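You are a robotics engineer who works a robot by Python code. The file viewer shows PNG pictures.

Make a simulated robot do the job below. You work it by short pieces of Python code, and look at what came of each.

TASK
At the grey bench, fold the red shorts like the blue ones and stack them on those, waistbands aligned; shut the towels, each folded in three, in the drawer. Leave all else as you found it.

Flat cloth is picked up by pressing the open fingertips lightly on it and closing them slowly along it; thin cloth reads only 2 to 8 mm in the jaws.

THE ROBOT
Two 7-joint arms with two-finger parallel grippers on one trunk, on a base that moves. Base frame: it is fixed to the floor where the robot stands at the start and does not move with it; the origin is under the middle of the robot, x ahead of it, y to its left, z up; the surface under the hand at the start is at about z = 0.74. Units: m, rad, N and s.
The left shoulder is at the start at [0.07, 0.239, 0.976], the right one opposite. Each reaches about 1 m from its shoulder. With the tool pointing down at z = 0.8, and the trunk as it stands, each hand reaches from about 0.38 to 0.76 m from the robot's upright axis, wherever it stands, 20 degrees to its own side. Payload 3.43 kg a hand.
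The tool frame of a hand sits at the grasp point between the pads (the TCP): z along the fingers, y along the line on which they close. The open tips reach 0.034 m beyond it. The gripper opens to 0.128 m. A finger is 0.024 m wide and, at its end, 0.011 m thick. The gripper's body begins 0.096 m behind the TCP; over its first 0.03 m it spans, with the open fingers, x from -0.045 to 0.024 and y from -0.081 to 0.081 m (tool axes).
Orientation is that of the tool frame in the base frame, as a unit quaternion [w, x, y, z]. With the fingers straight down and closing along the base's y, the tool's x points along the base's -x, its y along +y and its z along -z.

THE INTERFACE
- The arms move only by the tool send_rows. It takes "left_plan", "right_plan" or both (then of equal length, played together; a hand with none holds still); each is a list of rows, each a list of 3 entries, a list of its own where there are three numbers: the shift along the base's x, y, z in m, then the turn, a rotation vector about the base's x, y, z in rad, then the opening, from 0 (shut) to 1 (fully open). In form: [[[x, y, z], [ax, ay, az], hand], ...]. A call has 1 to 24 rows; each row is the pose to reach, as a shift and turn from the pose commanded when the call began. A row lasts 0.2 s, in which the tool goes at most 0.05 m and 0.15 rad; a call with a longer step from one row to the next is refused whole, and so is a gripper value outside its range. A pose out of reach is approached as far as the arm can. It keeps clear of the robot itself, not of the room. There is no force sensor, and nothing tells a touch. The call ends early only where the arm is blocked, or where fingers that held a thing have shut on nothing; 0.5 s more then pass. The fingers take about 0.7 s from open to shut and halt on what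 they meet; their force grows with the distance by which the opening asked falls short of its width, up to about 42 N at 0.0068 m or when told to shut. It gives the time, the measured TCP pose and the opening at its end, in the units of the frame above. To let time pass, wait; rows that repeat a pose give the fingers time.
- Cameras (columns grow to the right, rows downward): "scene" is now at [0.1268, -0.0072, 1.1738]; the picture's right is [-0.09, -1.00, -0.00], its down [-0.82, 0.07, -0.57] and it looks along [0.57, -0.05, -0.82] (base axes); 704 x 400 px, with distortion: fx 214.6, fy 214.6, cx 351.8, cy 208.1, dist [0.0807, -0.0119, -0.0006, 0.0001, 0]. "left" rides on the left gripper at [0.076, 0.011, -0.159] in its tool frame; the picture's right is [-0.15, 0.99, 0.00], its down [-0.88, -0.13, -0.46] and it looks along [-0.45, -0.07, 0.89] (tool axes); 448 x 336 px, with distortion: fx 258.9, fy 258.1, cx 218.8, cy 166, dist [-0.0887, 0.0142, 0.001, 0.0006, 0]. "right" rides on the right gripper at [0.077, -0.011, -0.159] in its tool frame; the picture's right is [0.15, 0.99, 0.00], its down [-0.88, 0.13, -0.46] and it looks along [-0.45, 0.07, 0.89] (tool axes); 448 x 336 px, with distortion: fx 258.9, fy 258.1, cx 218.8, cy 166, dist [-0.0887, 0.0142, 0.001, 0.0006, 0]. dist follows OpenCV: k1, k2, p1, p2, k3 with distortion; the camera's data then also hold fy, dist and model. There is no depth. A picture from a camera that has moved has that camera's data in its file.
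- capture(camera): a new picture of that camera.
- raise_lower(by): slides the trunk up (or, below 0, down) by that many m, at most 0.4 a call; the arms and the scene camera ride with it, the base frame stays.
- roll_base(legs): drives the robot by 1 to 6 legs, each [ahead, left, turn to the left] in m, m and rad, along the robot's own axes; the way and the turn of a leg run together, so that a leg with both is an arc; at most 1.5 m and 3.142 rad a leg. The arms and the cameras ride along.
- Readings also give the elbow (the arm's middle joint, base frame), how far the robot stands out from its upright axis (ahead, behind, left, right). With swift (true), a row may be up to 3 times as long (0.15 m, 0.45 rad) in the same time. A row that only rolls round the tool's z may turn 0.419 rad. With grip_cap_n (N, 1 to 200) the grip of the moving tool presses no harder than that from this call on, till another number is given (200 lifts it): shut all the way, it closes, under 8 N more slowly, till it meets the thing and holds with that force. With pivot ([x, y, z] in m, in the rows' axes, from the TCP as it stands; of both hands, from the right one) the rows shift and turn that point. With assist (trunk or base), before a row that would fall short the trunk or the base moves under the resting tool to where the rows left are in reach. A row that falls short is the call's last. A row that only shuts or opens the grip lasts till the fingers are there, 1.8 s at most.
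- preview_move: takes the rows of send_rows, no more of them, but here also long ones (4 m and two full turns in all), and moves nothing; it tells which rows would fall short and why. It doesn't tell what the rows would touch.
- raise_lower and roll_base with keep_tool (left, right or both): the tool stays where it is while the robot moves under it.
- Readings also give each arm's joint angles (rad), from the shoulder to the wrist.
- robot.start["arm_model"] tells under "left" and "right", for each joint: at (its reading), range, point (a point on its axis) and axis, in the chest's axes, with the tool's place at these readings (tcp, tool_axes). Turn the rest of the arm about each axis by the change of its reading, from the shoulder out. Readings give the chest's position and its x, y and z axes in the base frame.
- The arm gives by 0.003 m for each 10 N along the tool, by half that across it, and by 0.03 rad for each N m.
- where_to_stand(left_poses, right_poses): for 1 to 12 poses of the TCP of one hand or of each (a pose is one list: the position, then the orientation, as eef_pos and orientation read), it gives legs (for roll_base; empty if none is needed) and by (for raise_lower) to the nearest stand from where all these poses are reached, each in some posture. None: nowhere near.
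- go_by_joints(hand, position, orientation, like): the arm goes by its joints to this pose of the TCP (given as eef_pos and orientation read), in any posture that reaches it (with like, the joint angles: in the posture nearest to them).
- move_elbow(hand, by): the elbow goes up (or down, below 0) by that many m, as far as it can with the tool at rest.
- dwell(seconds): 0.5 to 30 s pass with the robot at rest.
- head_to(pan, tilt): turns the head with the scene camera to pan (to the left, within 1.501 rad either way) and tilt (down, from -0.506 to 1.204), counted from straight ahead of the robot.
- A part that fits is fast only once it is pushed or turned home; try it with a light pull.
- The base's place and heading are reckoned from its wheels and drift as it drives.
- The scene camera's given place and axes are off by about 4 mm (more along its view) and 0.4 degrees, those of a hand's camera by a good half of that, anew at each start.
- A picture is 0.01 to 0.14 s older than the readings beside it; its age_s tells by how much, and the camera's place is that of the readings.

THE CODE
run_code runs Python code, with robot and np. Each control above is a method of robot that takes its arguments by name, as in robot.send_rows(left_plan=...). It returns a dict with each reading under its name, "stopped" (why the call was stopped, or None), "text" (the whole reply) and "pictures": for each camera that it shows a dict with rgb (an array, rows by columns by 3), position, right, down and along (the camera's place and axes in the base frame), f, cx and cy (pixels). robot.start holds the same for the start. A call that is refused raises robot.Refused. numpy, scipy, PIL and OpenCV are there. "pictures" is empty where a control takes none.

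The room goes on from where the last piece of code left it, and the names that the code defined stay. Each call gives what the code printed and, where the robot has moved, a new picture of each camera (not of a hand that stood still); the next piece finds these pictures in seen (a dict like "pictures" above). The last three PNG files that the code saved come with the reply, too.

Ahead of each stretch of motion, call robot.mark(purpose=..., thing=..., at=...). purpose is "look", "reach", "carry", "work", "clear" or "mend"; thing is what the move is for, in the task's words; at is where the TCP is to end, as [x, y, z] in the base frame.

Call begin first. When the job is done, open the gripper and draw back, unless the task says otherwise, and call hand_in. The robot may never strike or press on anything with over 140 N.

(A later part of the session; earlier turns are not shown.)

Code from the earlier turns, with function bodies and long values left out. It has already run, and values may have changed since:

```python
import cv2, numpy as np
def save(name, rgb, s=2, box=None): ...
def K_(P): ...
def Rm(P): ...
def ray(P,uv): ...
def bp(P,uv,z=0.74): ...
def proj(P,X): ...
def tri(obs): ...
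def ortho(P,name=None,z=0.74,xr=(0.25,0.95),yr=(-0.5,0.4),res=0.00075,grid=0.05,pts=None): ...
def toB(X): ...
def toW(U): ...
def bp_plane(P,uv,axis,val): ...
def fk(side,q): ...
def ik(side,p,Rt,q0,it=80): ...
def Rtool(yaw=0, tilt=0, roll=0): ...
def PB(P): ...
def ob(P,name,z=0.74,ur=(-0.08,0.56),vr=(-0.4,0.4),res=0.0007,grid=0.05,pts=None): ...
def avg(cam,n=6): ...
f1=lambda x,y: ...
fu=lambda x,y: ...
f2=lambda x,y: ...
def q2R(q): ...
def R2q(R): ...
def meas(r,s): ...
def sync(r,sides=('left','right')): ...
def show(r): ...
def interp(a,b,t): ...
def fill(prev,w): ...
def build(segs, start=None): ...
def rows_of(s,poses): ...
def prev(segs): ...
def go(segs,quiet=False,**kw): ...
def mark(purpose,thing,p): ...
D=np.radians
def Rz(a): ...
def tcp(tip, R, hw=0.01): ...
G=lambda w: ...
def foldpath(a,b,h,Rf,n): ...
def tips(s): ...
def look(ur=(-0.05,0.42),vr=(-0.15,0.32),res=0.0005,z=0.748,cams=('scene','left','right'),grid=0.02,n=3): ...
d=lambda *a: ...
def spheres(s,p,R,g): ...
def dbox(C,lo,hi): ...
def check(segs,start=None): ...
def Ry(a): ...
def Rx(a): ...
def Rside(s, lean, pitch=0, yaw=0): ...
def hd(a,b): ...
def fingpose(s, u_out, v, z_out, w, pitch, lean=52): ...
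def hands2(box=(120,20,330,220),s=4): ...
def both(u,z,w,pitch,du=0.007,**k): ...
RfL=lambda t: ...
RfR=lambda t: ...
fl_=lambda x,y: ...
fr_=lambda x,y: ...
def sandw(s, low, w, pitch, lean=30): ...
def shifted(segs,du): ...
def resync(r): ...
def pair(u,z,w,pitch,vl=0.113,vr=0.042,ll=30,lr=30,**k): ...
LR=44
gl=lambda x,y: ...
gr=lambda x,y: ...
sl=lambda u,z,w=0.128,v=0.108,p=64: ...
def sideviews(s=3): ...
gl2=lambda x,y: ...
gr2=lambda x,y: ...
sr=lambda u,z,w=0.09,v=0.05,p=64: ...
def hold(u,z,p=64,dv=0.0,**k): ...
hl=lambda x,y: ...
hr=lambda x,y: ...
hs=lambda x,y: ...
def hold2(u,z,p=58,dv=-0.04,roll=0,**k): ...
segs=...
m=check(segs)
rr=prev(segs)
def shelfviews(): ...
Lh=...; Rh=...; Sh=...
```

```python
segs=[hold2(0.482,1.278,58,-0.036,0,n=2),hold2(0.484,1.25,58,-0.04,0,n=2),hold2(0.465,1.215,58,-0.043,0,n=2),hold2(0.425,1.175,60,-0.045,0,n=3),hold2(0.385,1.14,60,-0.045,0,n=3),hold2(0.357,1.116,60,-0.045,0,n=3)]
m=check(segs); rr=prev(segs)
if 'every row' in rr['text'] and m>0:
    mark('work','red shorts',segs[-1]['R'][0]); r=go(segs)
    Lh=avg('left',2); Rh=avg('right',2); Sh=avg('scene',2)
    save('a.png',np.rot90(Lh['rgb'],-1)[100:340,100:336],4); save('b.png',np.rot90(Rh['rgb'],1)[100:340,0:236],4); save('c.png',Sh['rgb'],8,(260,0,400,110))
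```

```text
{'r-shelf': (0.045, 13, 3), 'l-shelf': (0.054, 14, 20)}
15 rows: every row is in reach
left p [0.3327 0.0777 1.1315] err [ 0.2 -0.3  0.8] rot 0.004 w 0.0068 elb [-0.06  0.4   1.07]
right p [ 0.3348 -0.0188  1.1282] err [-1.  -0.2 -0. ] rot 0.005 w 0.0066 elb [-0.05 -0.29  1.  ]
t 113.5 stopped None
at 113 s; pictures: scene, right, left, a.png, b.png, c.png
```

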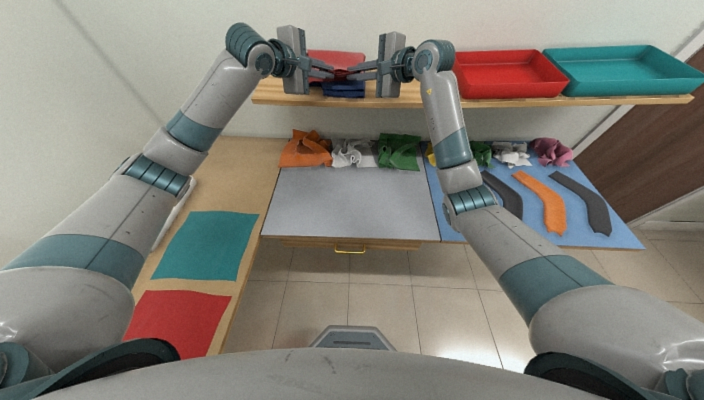

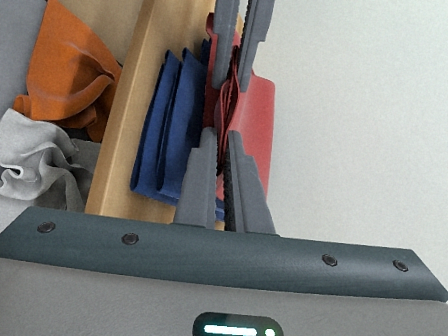

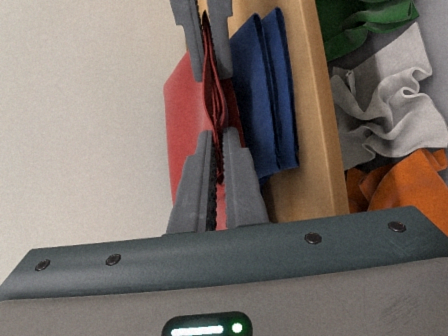

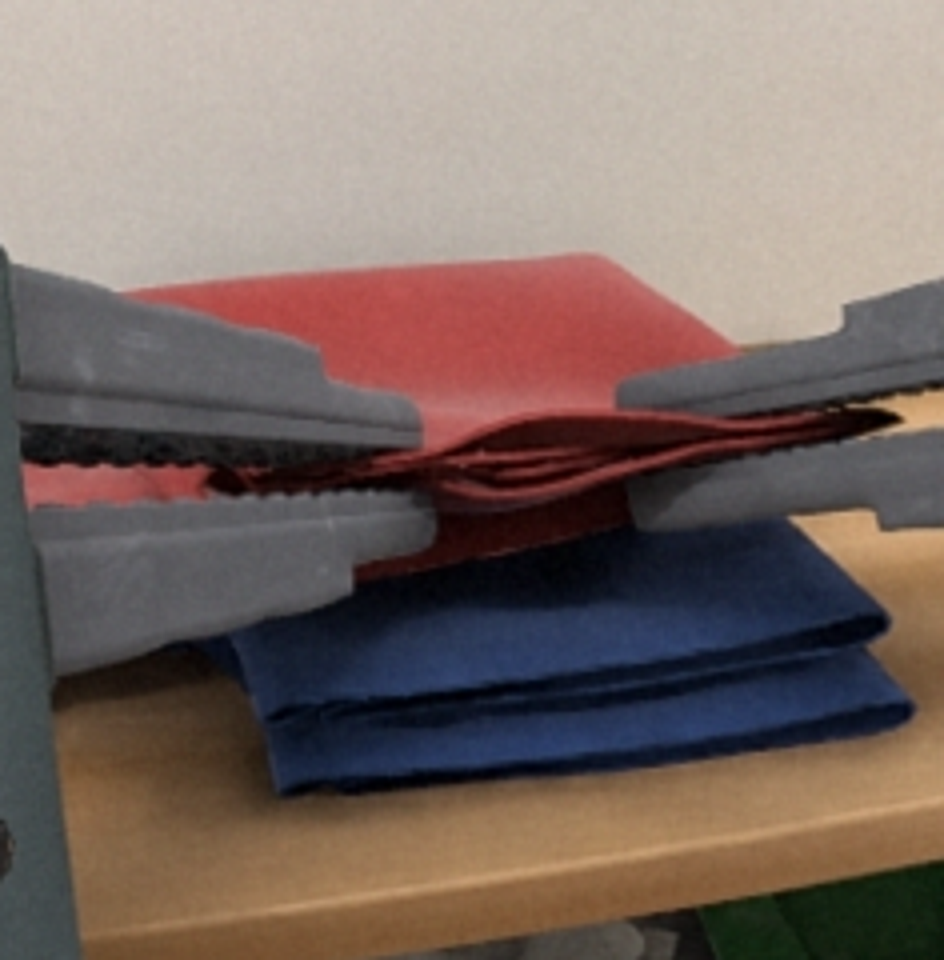

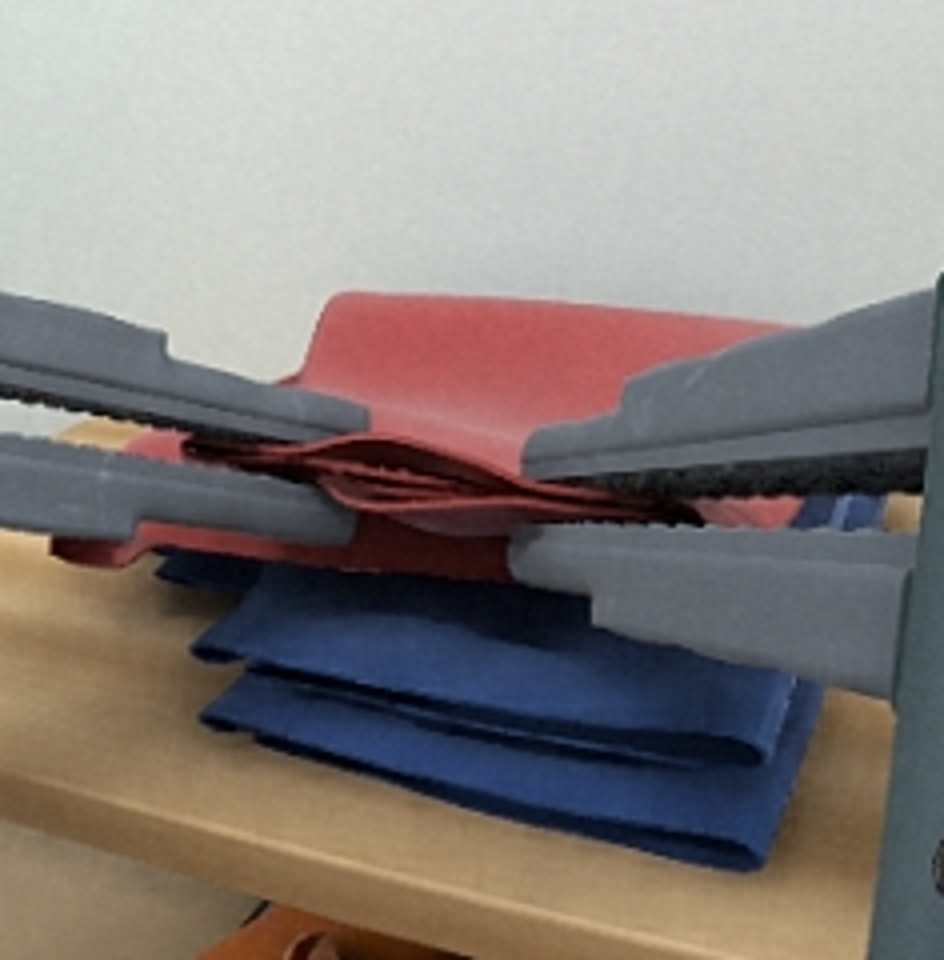

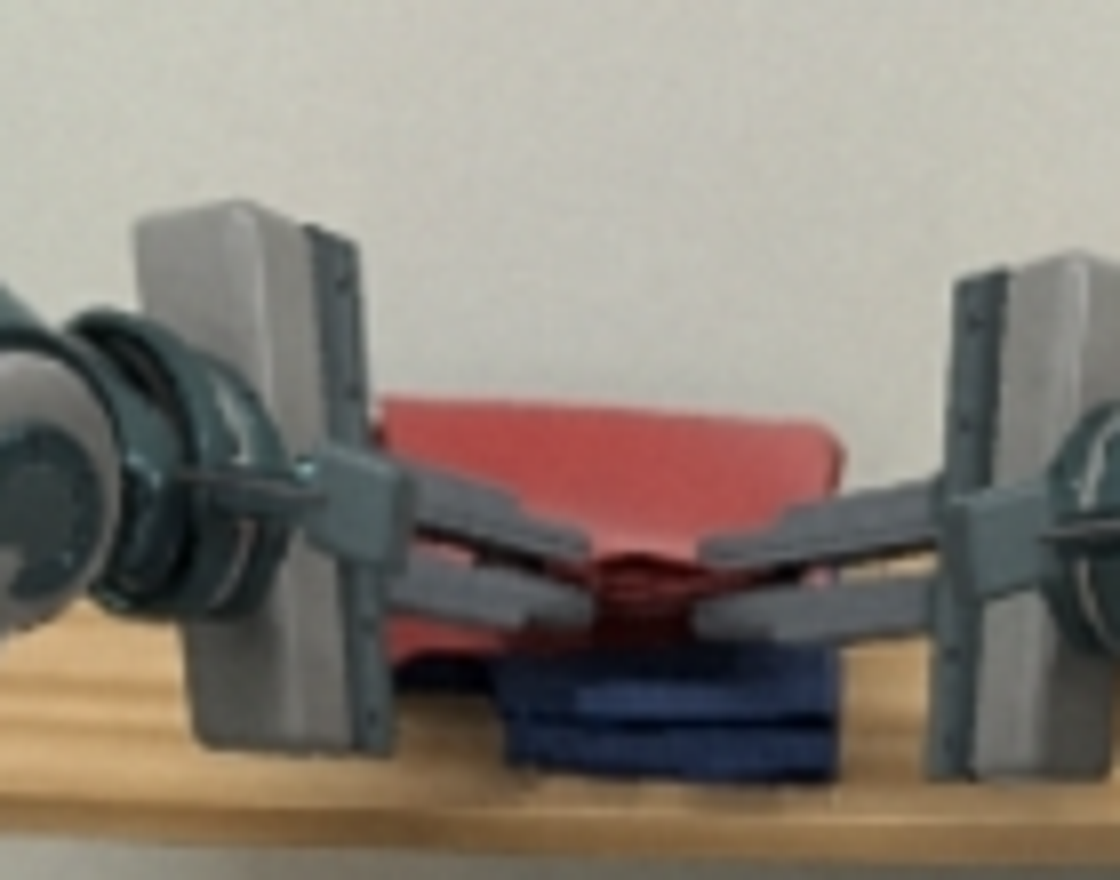

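```python
hl2=lambda x,y:((y/4+100)-.5,335-((x/4+100)-.5)); hr2=lambda x,y:(447-((y/4+100)-.5),x/4-.5)
for n,a,b in [('red R',(895,418),(705,522)),('red L',(252,484),(182,452)),('blue R',(890,622),(768,755)),('blue L',(265,720),(190,652)),('blue low R',(912,708),(765,858))]:
    X,e=tri([(Lh,hl2(*a)),(Rh,hr2(*b))]); print(n,toB(X),e)
X,e=tri([(Lh,hl2(598,255)),(Sh,hs(825,425))]); print('crease R',toB(X),e)
X,e=tri([(Rh,hr2(335,293)),(Sh,hs(385,400))]); print('crease L',toB(X),e)
```

```text
red R [ 0.3318 -0.0311  1.1298] [array([-0.4,  0. ]), array([-0.4, -0.1])]
red L [0.341  0.0867 1.1284] [array([-0.2,  0. ]), array([-0.2, -0. ])]
blue R [ 0.3351 -0.0414  1.0814] [array([-0.8,  0.2]), array([-0.9, -0.1])]
blue L [0.3319 0.0897 1.0832] [array([-0.9,  0.1]), array([-0.8, -0.2])]
blue low R [ 0.3255 -0.0434  1.0656] [array([-0.5,  0.1]), array([-0.6, -0.1])]
crease R [ 0.4693 -0.028   1.1268] [array([-0.9,  0.2]), array([0. , 0.4])]
crease L [0.4927 0.154  1.1255] [array([-0.3, -0.1]), array([ 0. , -0.2])]
at 113 s; pictures: none, as the robot has not moved
```

```python
def rel(u,z,w,dl=0,dr=0,p=60,**k): return dict(L=sandw('left',(u+0.001,0.106-0.047+dl,z),w,p,30),R=sandw('right',(u,0.05-0.047-dr,z),w,p,LR),**k)
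segs=[rel(0.356,1.109,0.0,n=1),rel(0.357,1.108,0.04,n=2),rel(0.335,1.106,0.045,0.008,0.012,n=2),rel(0.305,1.108,0.05,0.02,0.03,n=2),rel(0.23,1.15,0.06,0.06,0.07,p=52,n=3)]
m=check(segs); rr=prev(segs)
if 'every row' in rr['text'] and m>0:
    mark('clear','red shorts',segs[-1]['R'][0]); r=go(segs)
    Lh=avg('left',3); Rh=avg('right',3); Sh=avg('scene',4)
    save('a.png',np.rot90(Lh['rgb'],-1)[160:400,100:336],4); save('b.png',np.rot90(Rh['rgb'],1)[160:400,0:236],4); save('c.png',Sh['rgb'],8,(260,0,400,110))
```

```text
{'r-shelf': (0.04, 4, 17), 'l-shelf': (0.045, 3, 20)}
10 rows: every row is in reach
left p [0.2267 0.1364 1.1921] err [0.4 0.4 0.3] rot 0.000 w 0.0605 elb [-0.09  0.47  1.11]
right p [ 0.2287 -0.0909  1.1886] err [-0.5 -0.3 -0.1] rot 0.007 w 0.0598 elb [-0.06 -0.36  1.01]
t 116.0 stopped None
at 116 s; pictures: scene, right, left, a.png, b.png, c.png
```

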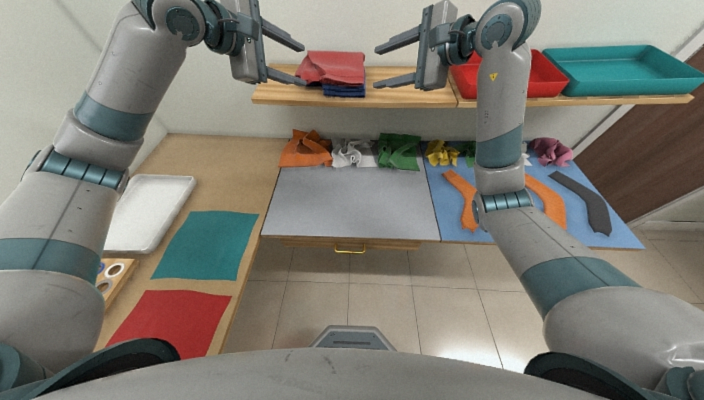

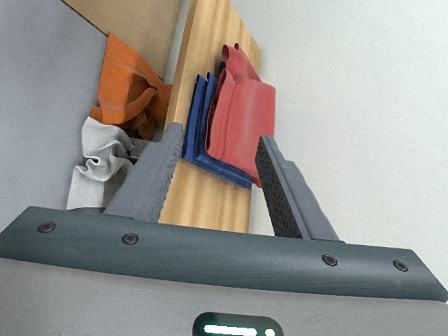

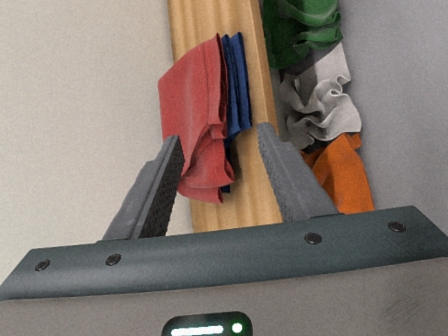

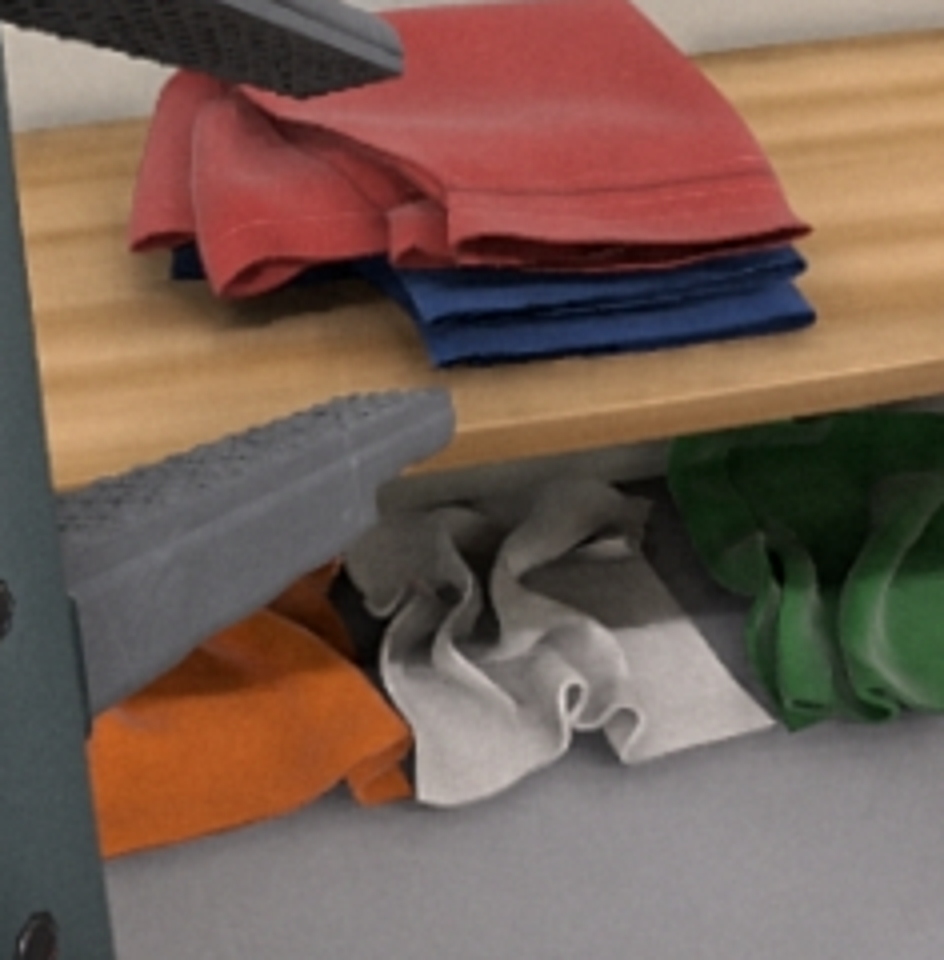

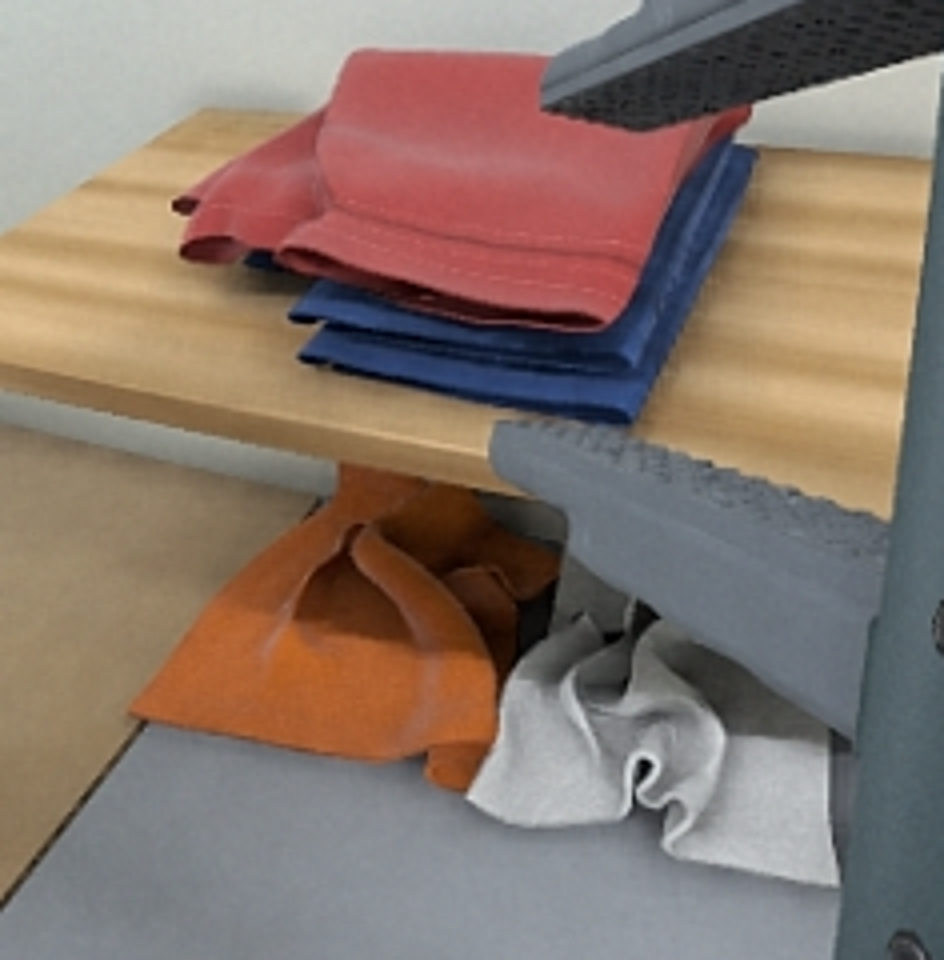

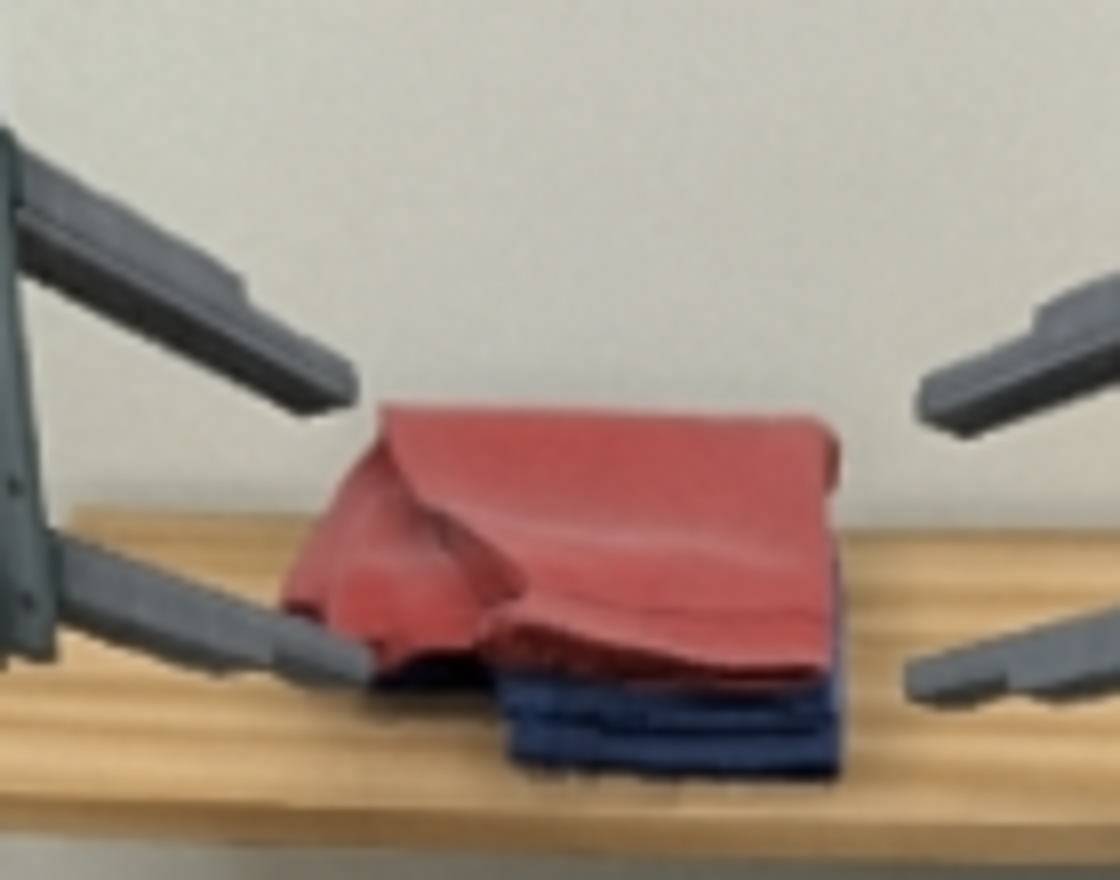

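```python
hl2=lambda x,y:((y/4+160)-.5,335-((x/4+100)-.5)); hr2=lambda x,y:(447-((y/4+160)-.5),x/4-.5)
for n,a,b,c in [('red R',(810,230),(608,322),(825,668)),('red L',(450,243),(283,250),None),('blue R',(805,263),(635,362),None),('blue L',(420,320),(288,316),None),
   ('hem top L',(213,293),(180,252),None),('hem low L',(130,245),(172,205),(280,608)),('crease L',None,(352,52),(383,408))]:
    obs=[(P,f(*x)) for P,f,x in ((Lh,hl2,a),(Rh,hr2,b),(Sh,hs,c)) if x]
    X,e=tri(obs); print(n,toB(X),e)
X,e=tri([(Lh,(159.5,79)),(Sh,hs(822,420))]); print('crease R',toB(X),e)
ob(Sh,'a.png',z=1.11,ur=(0.25,0.58),vr=(-0.1,0.3),res=0.0004)
```

```text
red R [ 0.331  -0.0343  1.1011] [array([-0.8,  1.7]), array([ 0.2, -2.7]), array([1.6, 0.5])]
red L [0.3332 0.0821 1.1119] [array([-0.4,  0. ]), array([-0.3, -0. ])]
blue R [ 0.3372 -0.0428  1.0816] [array([-0.3,  0. ]), array([-0.3, -0. ])]
blue L [0.3351 0.0909 1.0819] [array([-0.3,  0. ]), array([-0.3, -0. ])]
hem top L [0.3556 0.1558 1.0889] [array([-0.7,  0.1]), array([-0.6, -0.1])]
hem low L [0.3847 0.1842 1.0929] [array([-0.8,  1.1]), array([ 0. , -0.5]), array([0.7, 0.5])]
crease L [0.4976 0.1565 1.12  ] [array([ 0.1, -0. ]), array([0., 0.])]
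crease R [ 0.4643 -0.0263  1.1292] [array([-1.1, -0.1]), array([-0.1,  0.7])]
at 116 s; pictures: a.png
```

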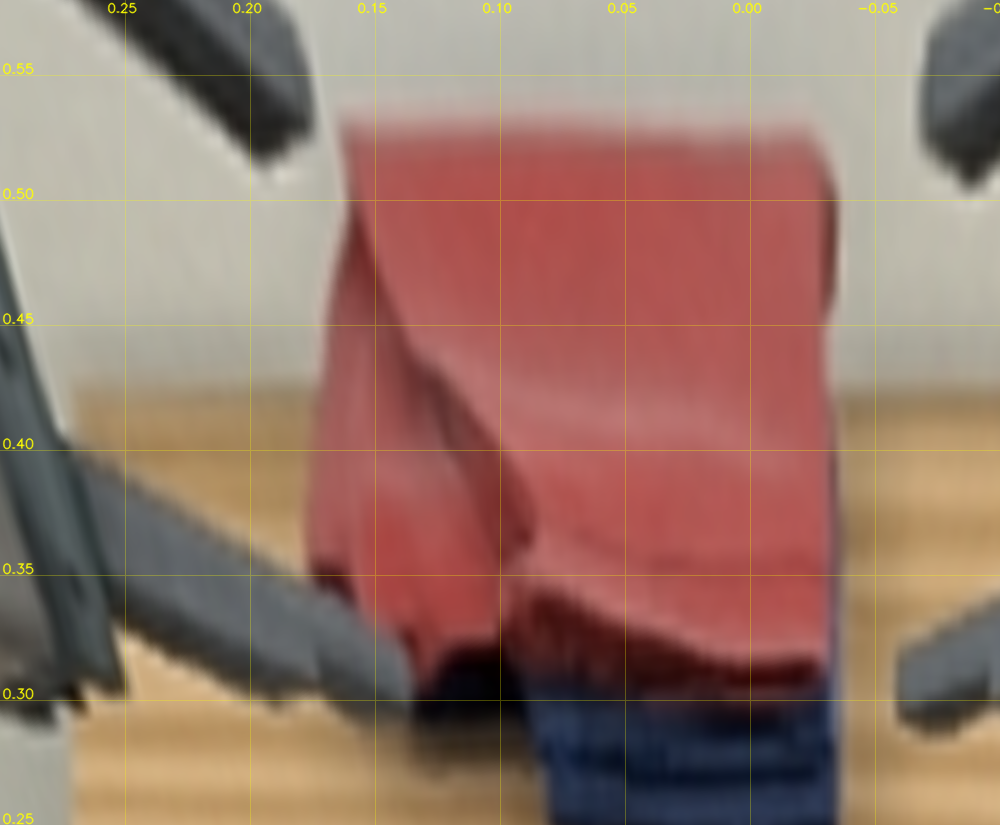

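```python
def pat(u,z,p=50,**k): return dict(L=sandw('left',(u,0.108,z),0.0,p,30),R=sandw('right',(u-0.005,0.015,z),0.0,p,38),**k)
segs=[pat(0.40,1.175,50),pat(0.497,1.15,50,n=3),pat(0.50,1.103,50,n=4),pat(0.50,1.103,50,n=2),pat(0.49,1.155,50,n=2),
      dict(L=sandw('left',(0.25,0.17,1.16),0.02,50,30),R=sandw('right',(0.25,-0.06,1.16),0.02,52,42))]
m=check(segs); rr=prev(segs)
```

```text
{'r-shelf': (0.032, 12, 3), 'r-wall': (0.052, 12, 11), 'l-shelf': (0.041, 10, 11), 'l-wall': (0.05, 10, 17)}
21 rows: every row is in reach
at 116 s; pictures: scene
```

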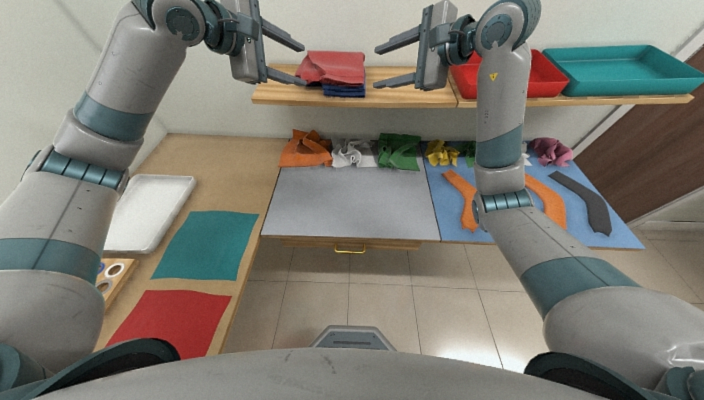

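```python
mark('work','red shorts',segs[2]['R'][0]); r=go(segs[:4])
mark('clear','red shorts',segs[-1]['R'][0]); r=go(segs[4:])
Lh=avg('left',3); Rh=avg('right',3); Sh=avg('scene',4)
save('a.png',np.rot90(Lh['rgb'],-1)[160:400,100:336],4); save('b.png',np.rot90(Rh['rgb'],1)[160:400,0:236],4); save('c.png',Sh['rgb'],8,(260,0,400,110))
```

```text
left p [0.4766 0.1248 1.1279] err [-0.9 -0.2  6. ] rot 0.010 w 0.0 elb [-0.    0.31  1.16]
right p [ 0.4736 -0.0057  1.1277] err [-0.9  0.2  7.5] rot 0.019 w 0.0 elb [ 0.01 -0.23  1.16]
t 119.1 stopped None
left p [0.2339 0.1867 1.1867] err [-0.  -0.3  0.1] rot 0.003 w 0.0205 elb [-0.11  0.5   1.12]
right p [ 0.2358 -0.0828  1.1834] err [-0.5 -0.  -0. ] rot 0.005 w 0.02 elb [-0.06 -0.35  1.01]
t 121.4 stopped None
at 121 s; pictures: scene, right, left, a.png, b.png, c.png
```

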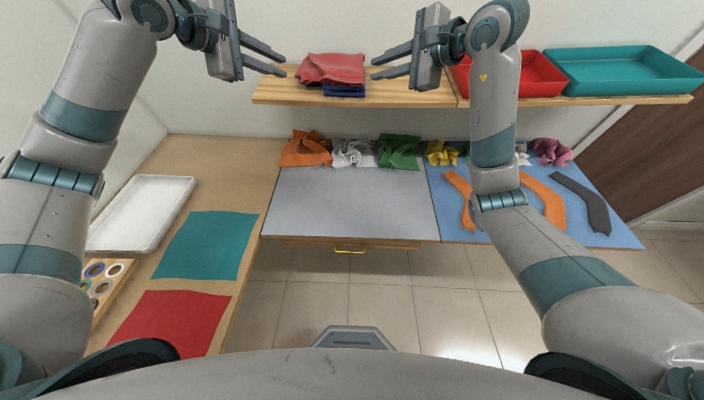

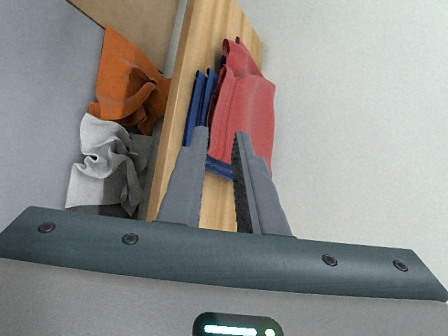

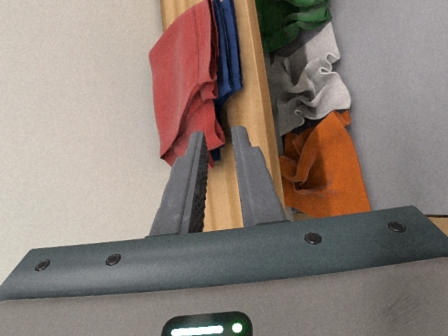

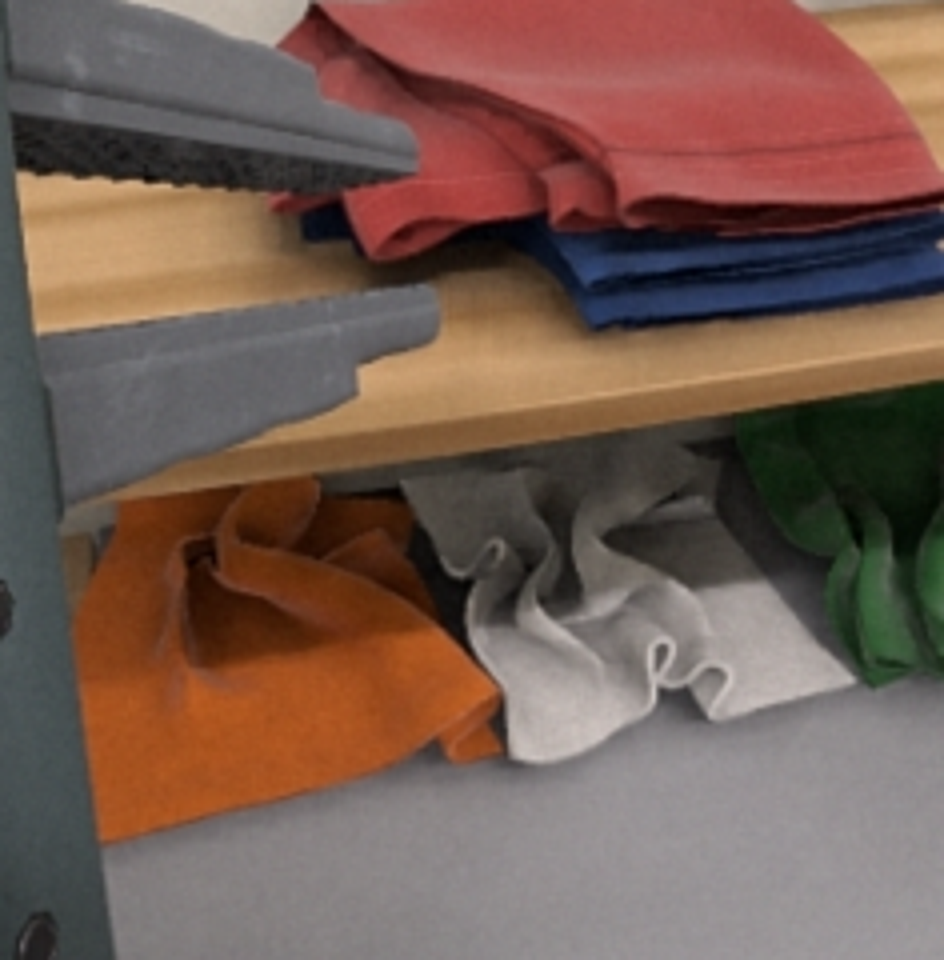

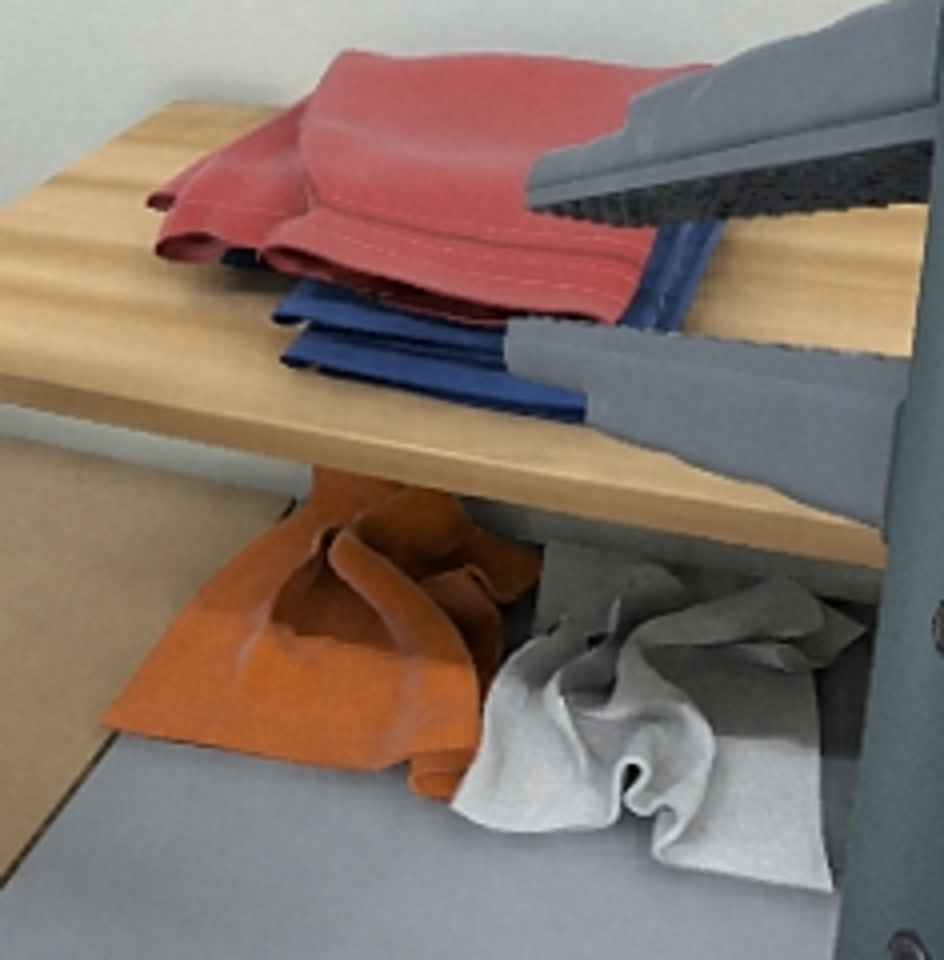

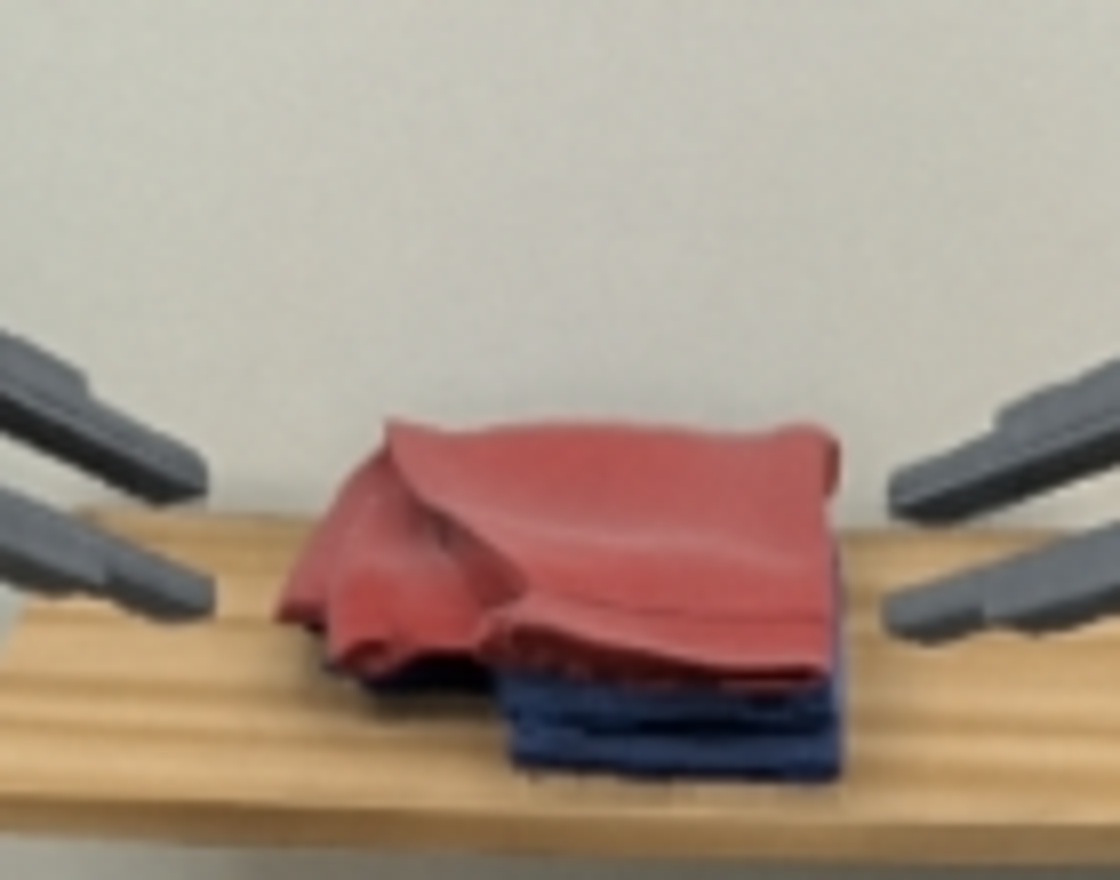

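```python
def hnd(u,w,z=0.666,v=0.0,p=62,lean=44):
    R=Rside('right',lean,p); return (d(u,v,z)-0.017*R[:,2],R,G(w))
RLt=Rside('left',45,20)
segs=[dict(R=((0.02,-0.08,0.90),Rside('right',46,45),G(0.04)),L=((0.15,0.2,1.0),Rside('left',38,35),G(0.04))),
      dict(R=((-0.08,-0.05,0.76),Rside('right',46,52),G(0.04)),L=((0.12,0.2,0.93),RLt,G(0.04))),
      dict(R=hnd(-0.06,0.04,0.68,-0.015))]
pull=[dict(R=hnd(-0.021,0.04)),dict(R=hnd(-0.021,0)),dict(R=hnd(-0.33,0))]
check(segs+pull); prev(segs); prev(segs+pull)
```

```text
{'r-bench': (0.018, 14, 20), 'r-drawer': (0.025, 14, 20), 'r-handle': (0.003, 15, 20)}
14 rows: every row is in reach
23 rows: every row is in reach
at 121 s; pictures: scene
```

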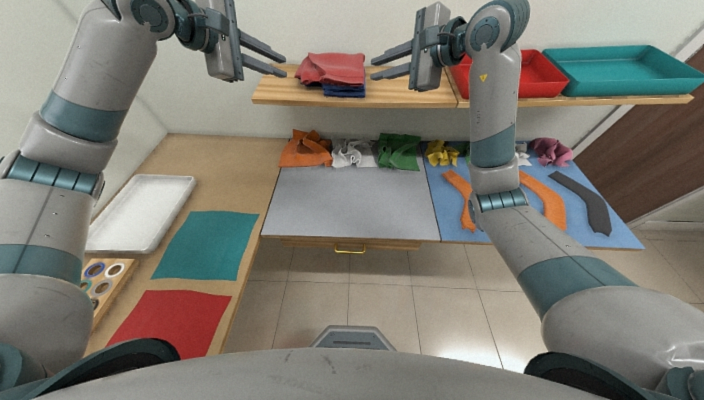

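```python
mark('reach','drawer',segs[-1]['R'][0]); r=go(segs)
Rd=avg('right',3); save('a.png',Rd['rgb'],3)
print(r['right_joint angles'])
for X in [(-0.021,0,0.666),(-0.021,0.045,0.666),(0.008,0.05,0.666)]: print(proj(PB(Rd),X)*3+1)
```

```text
left p [0.1203 0.2001 0.9302] err [0.3 0.1 0.2] rot 0.002 w 0.0405 elb [-0.22  0.54  1.02]
right p [-0.0707 -0.0267  0.6863] err [0.1 0.1 0.6] rot 0.005 w 0.0409 elb [-0.5  -0.38  0.82]
t 125.5 stopped None
[-0.253, 0.333, -0.567, 1.901, -2.407, 0.344, -1.859]
[665.9228 454.0597]
[680.2548 324.9772]
[710.1148 353.8206]
at 126 s; pictures: scene, right, left, a.png
```

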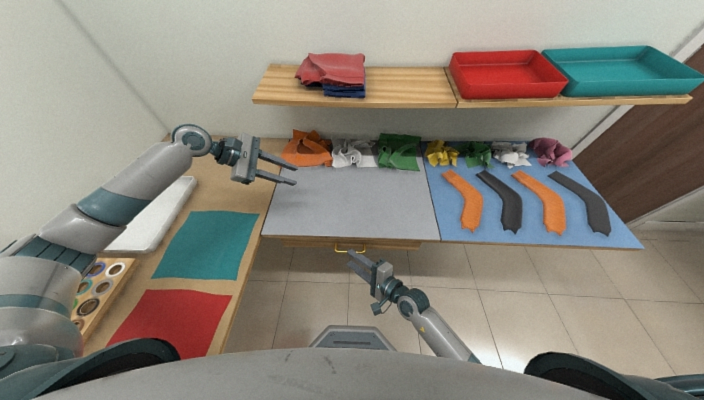

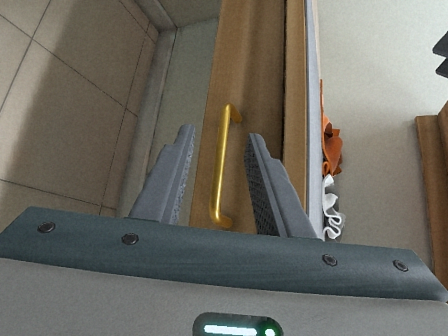

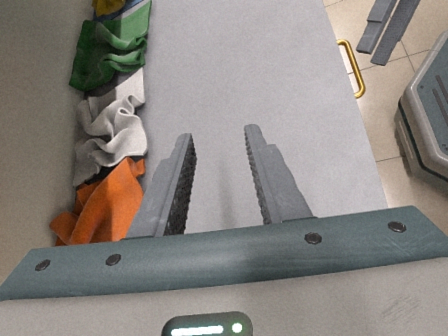

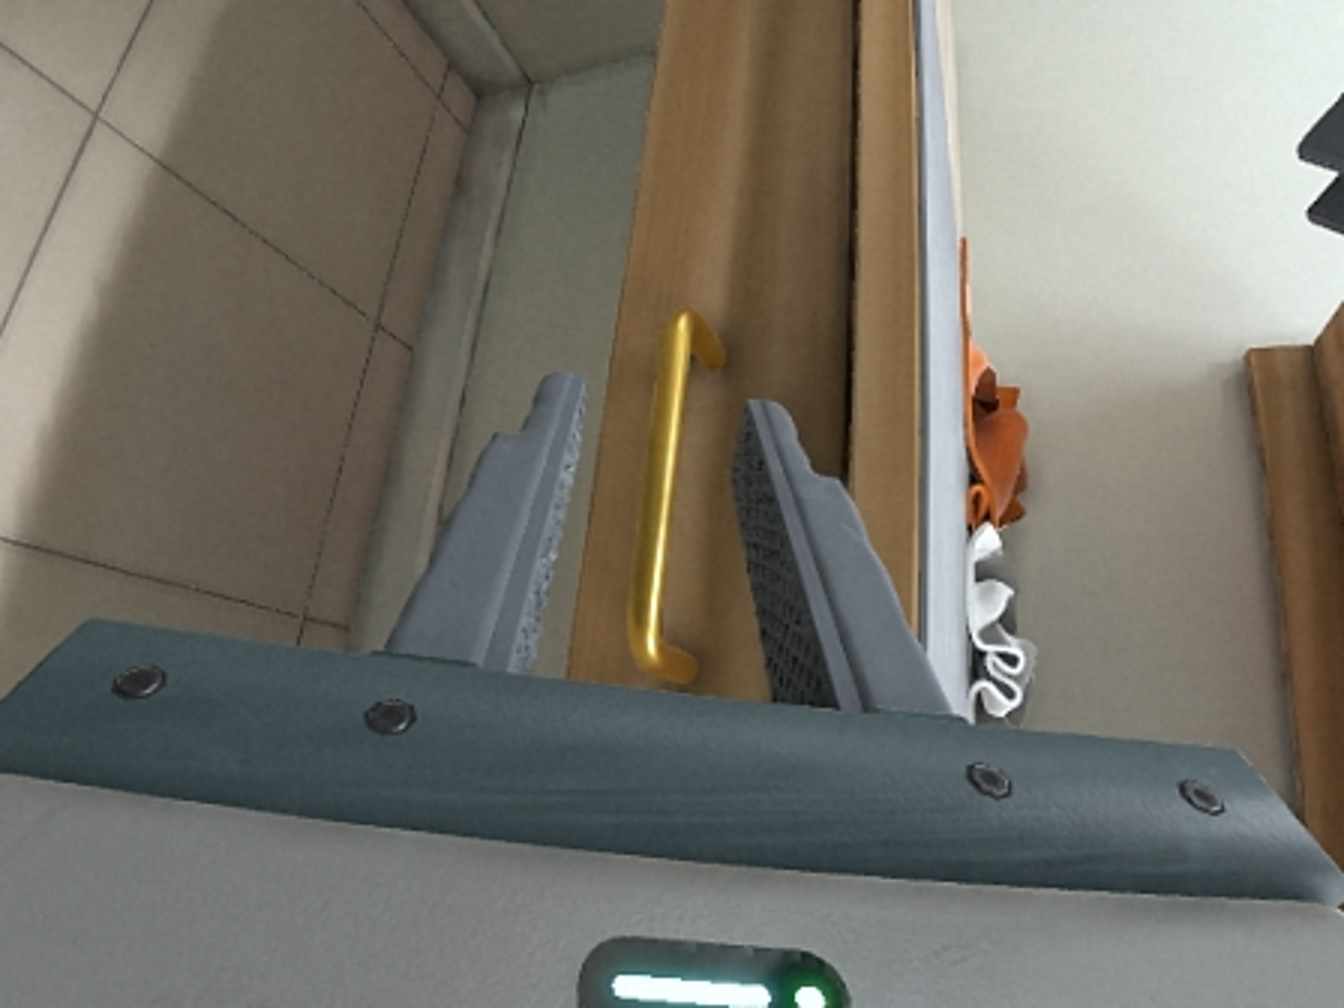

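```python
Ld=avg('left',3); save('a.png',Ld['rgb'],10,(320,25,390,110))
for X in [(-0.021,-0.05,0.666),(-0.021,0.045,0.666),(0.008,0.05,0.666)]: print((proj(PB(Ld),X)-[320,25]+.5)*10)
```

```text
[248.2995 204.4737]
[410.3403 666.2137]
[231.2999 746.6382]
at 126 s; pictures: a.png
```

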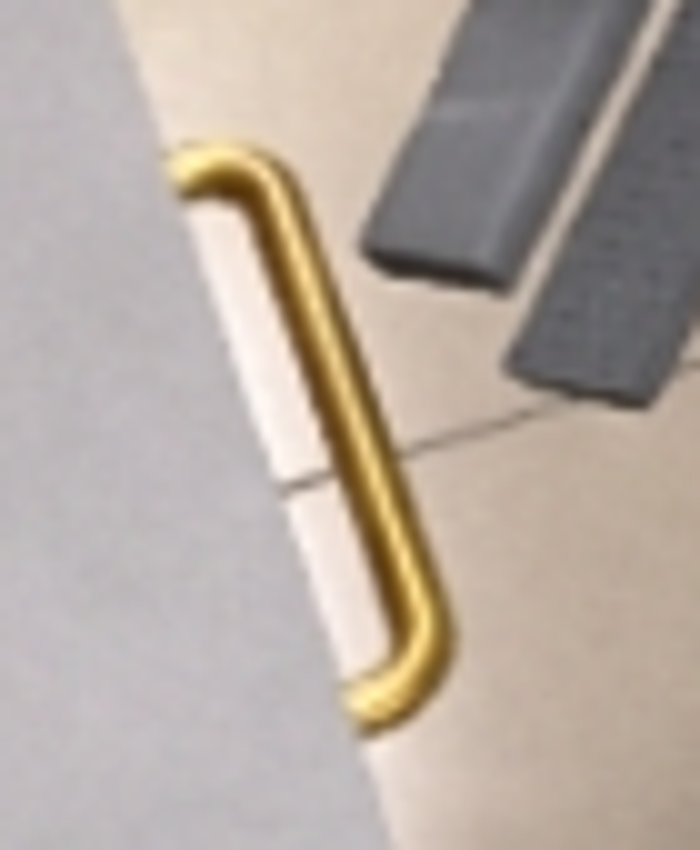

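```python
def hnd(u,w,z=0.667,v=0.0,p=62,lean=44):
    R=Rside('right',lean,p); return (d(u,v,z)-0.020*R[:,2],R,G(w))
mark('reach','drawer',hnd(-0.024,0)[0])
r=go([dict(R=hnd(-0.024,0.024),n=3),dict(R=hnd(-0.024,0.0))])
if 0.004<r['right_width']<0.014:
    mark('work','drawer',hnd(-0.224,0)[0])
    r=go([dict(R=hnd(-0.044,0),n=2),dict(R=hnd(-0.224,0),v=0.025)])
    save('a.png',avg('scene',2)['rgb'],4,(230,150,480,350))
```

```text
left p [0.1203 0.2001 0.9302] err [0.3 0.1 0.2] rot 0.002 w 0.0405 elb [-0.22  0.54  1.02]
right p [-0.0377 -0.0135  0.6725] err [-1.   0.4 -1.3] rot 0.005 w 0.0097 elb [-0.46 -0.37  0.81]
t 127.0 stopped None
left p [0.121  0.2003 0.9299] err [ 1.   0.3 -0.1] rot 0.002 w 0.0405 elb [-0.22  0.54  1.02]
right p [-0.2314 -0.0122  0.6725] err [ 5.3  1.7 -1.3] rot 0.009 w 0.0097 elb [-0.62 -0.39  0.87]
t 129.6 stopped None
at 130 s; pictures: scene, right, a.png
```

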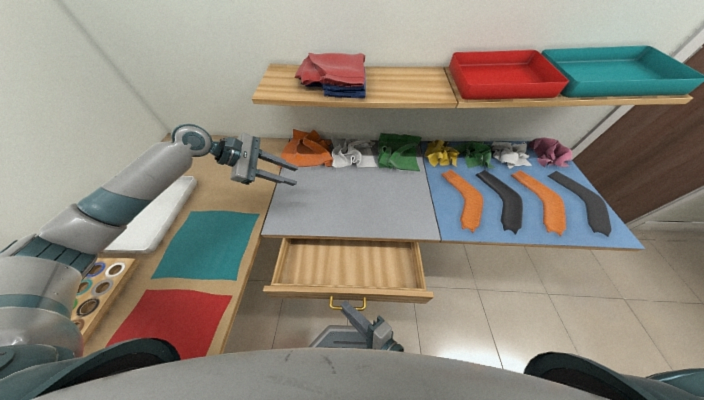

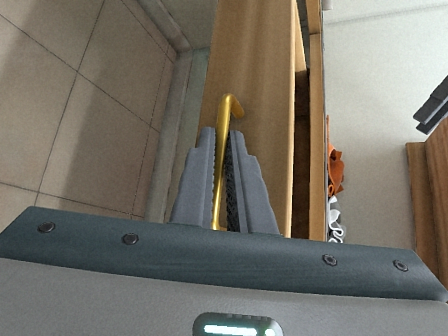

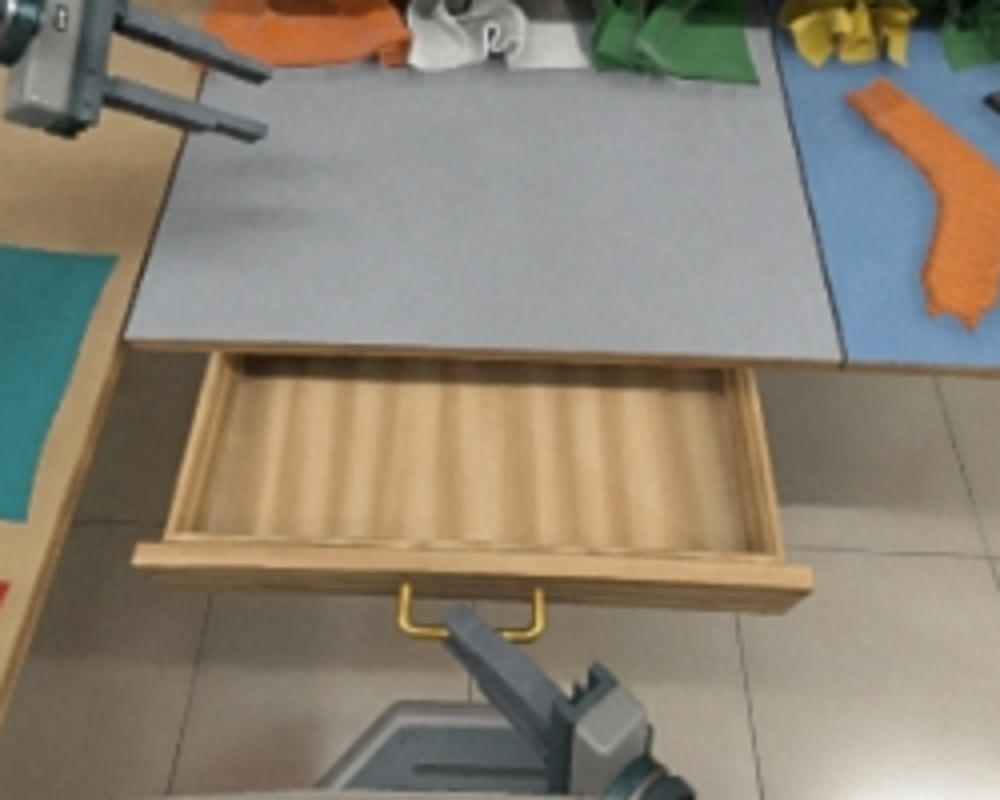

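```python
r=go([dict(R=hnd(-0.234,0),n=2)])
Sd=avg('scene',3)
ob(Sd,'a.png',z=0.64,ur=(-0.3,0.15),vr=(-0.32,0.32),res=0.0006); ob(Sd,'b.png',z=0.70,ur=(-0.3,0.15),vr=(-0.32,0.32),res=0.0006)
```

```text
left p [0.1207 0.2003 0.9298] err [ 0.7  0.3 -0.2] rot 0.002 w 0.0405 elb [-0.22  0.54  1.02]
right p [-0.241  -0.0122  0.6724] err [ 5.7  1.7 -1.4] rot 0.008 w 0.0097 elb [-0.62 -0.39  0.87]
t 130.5 stopped None
at 131 s; pictures: scene, right, a.png, b.png
```

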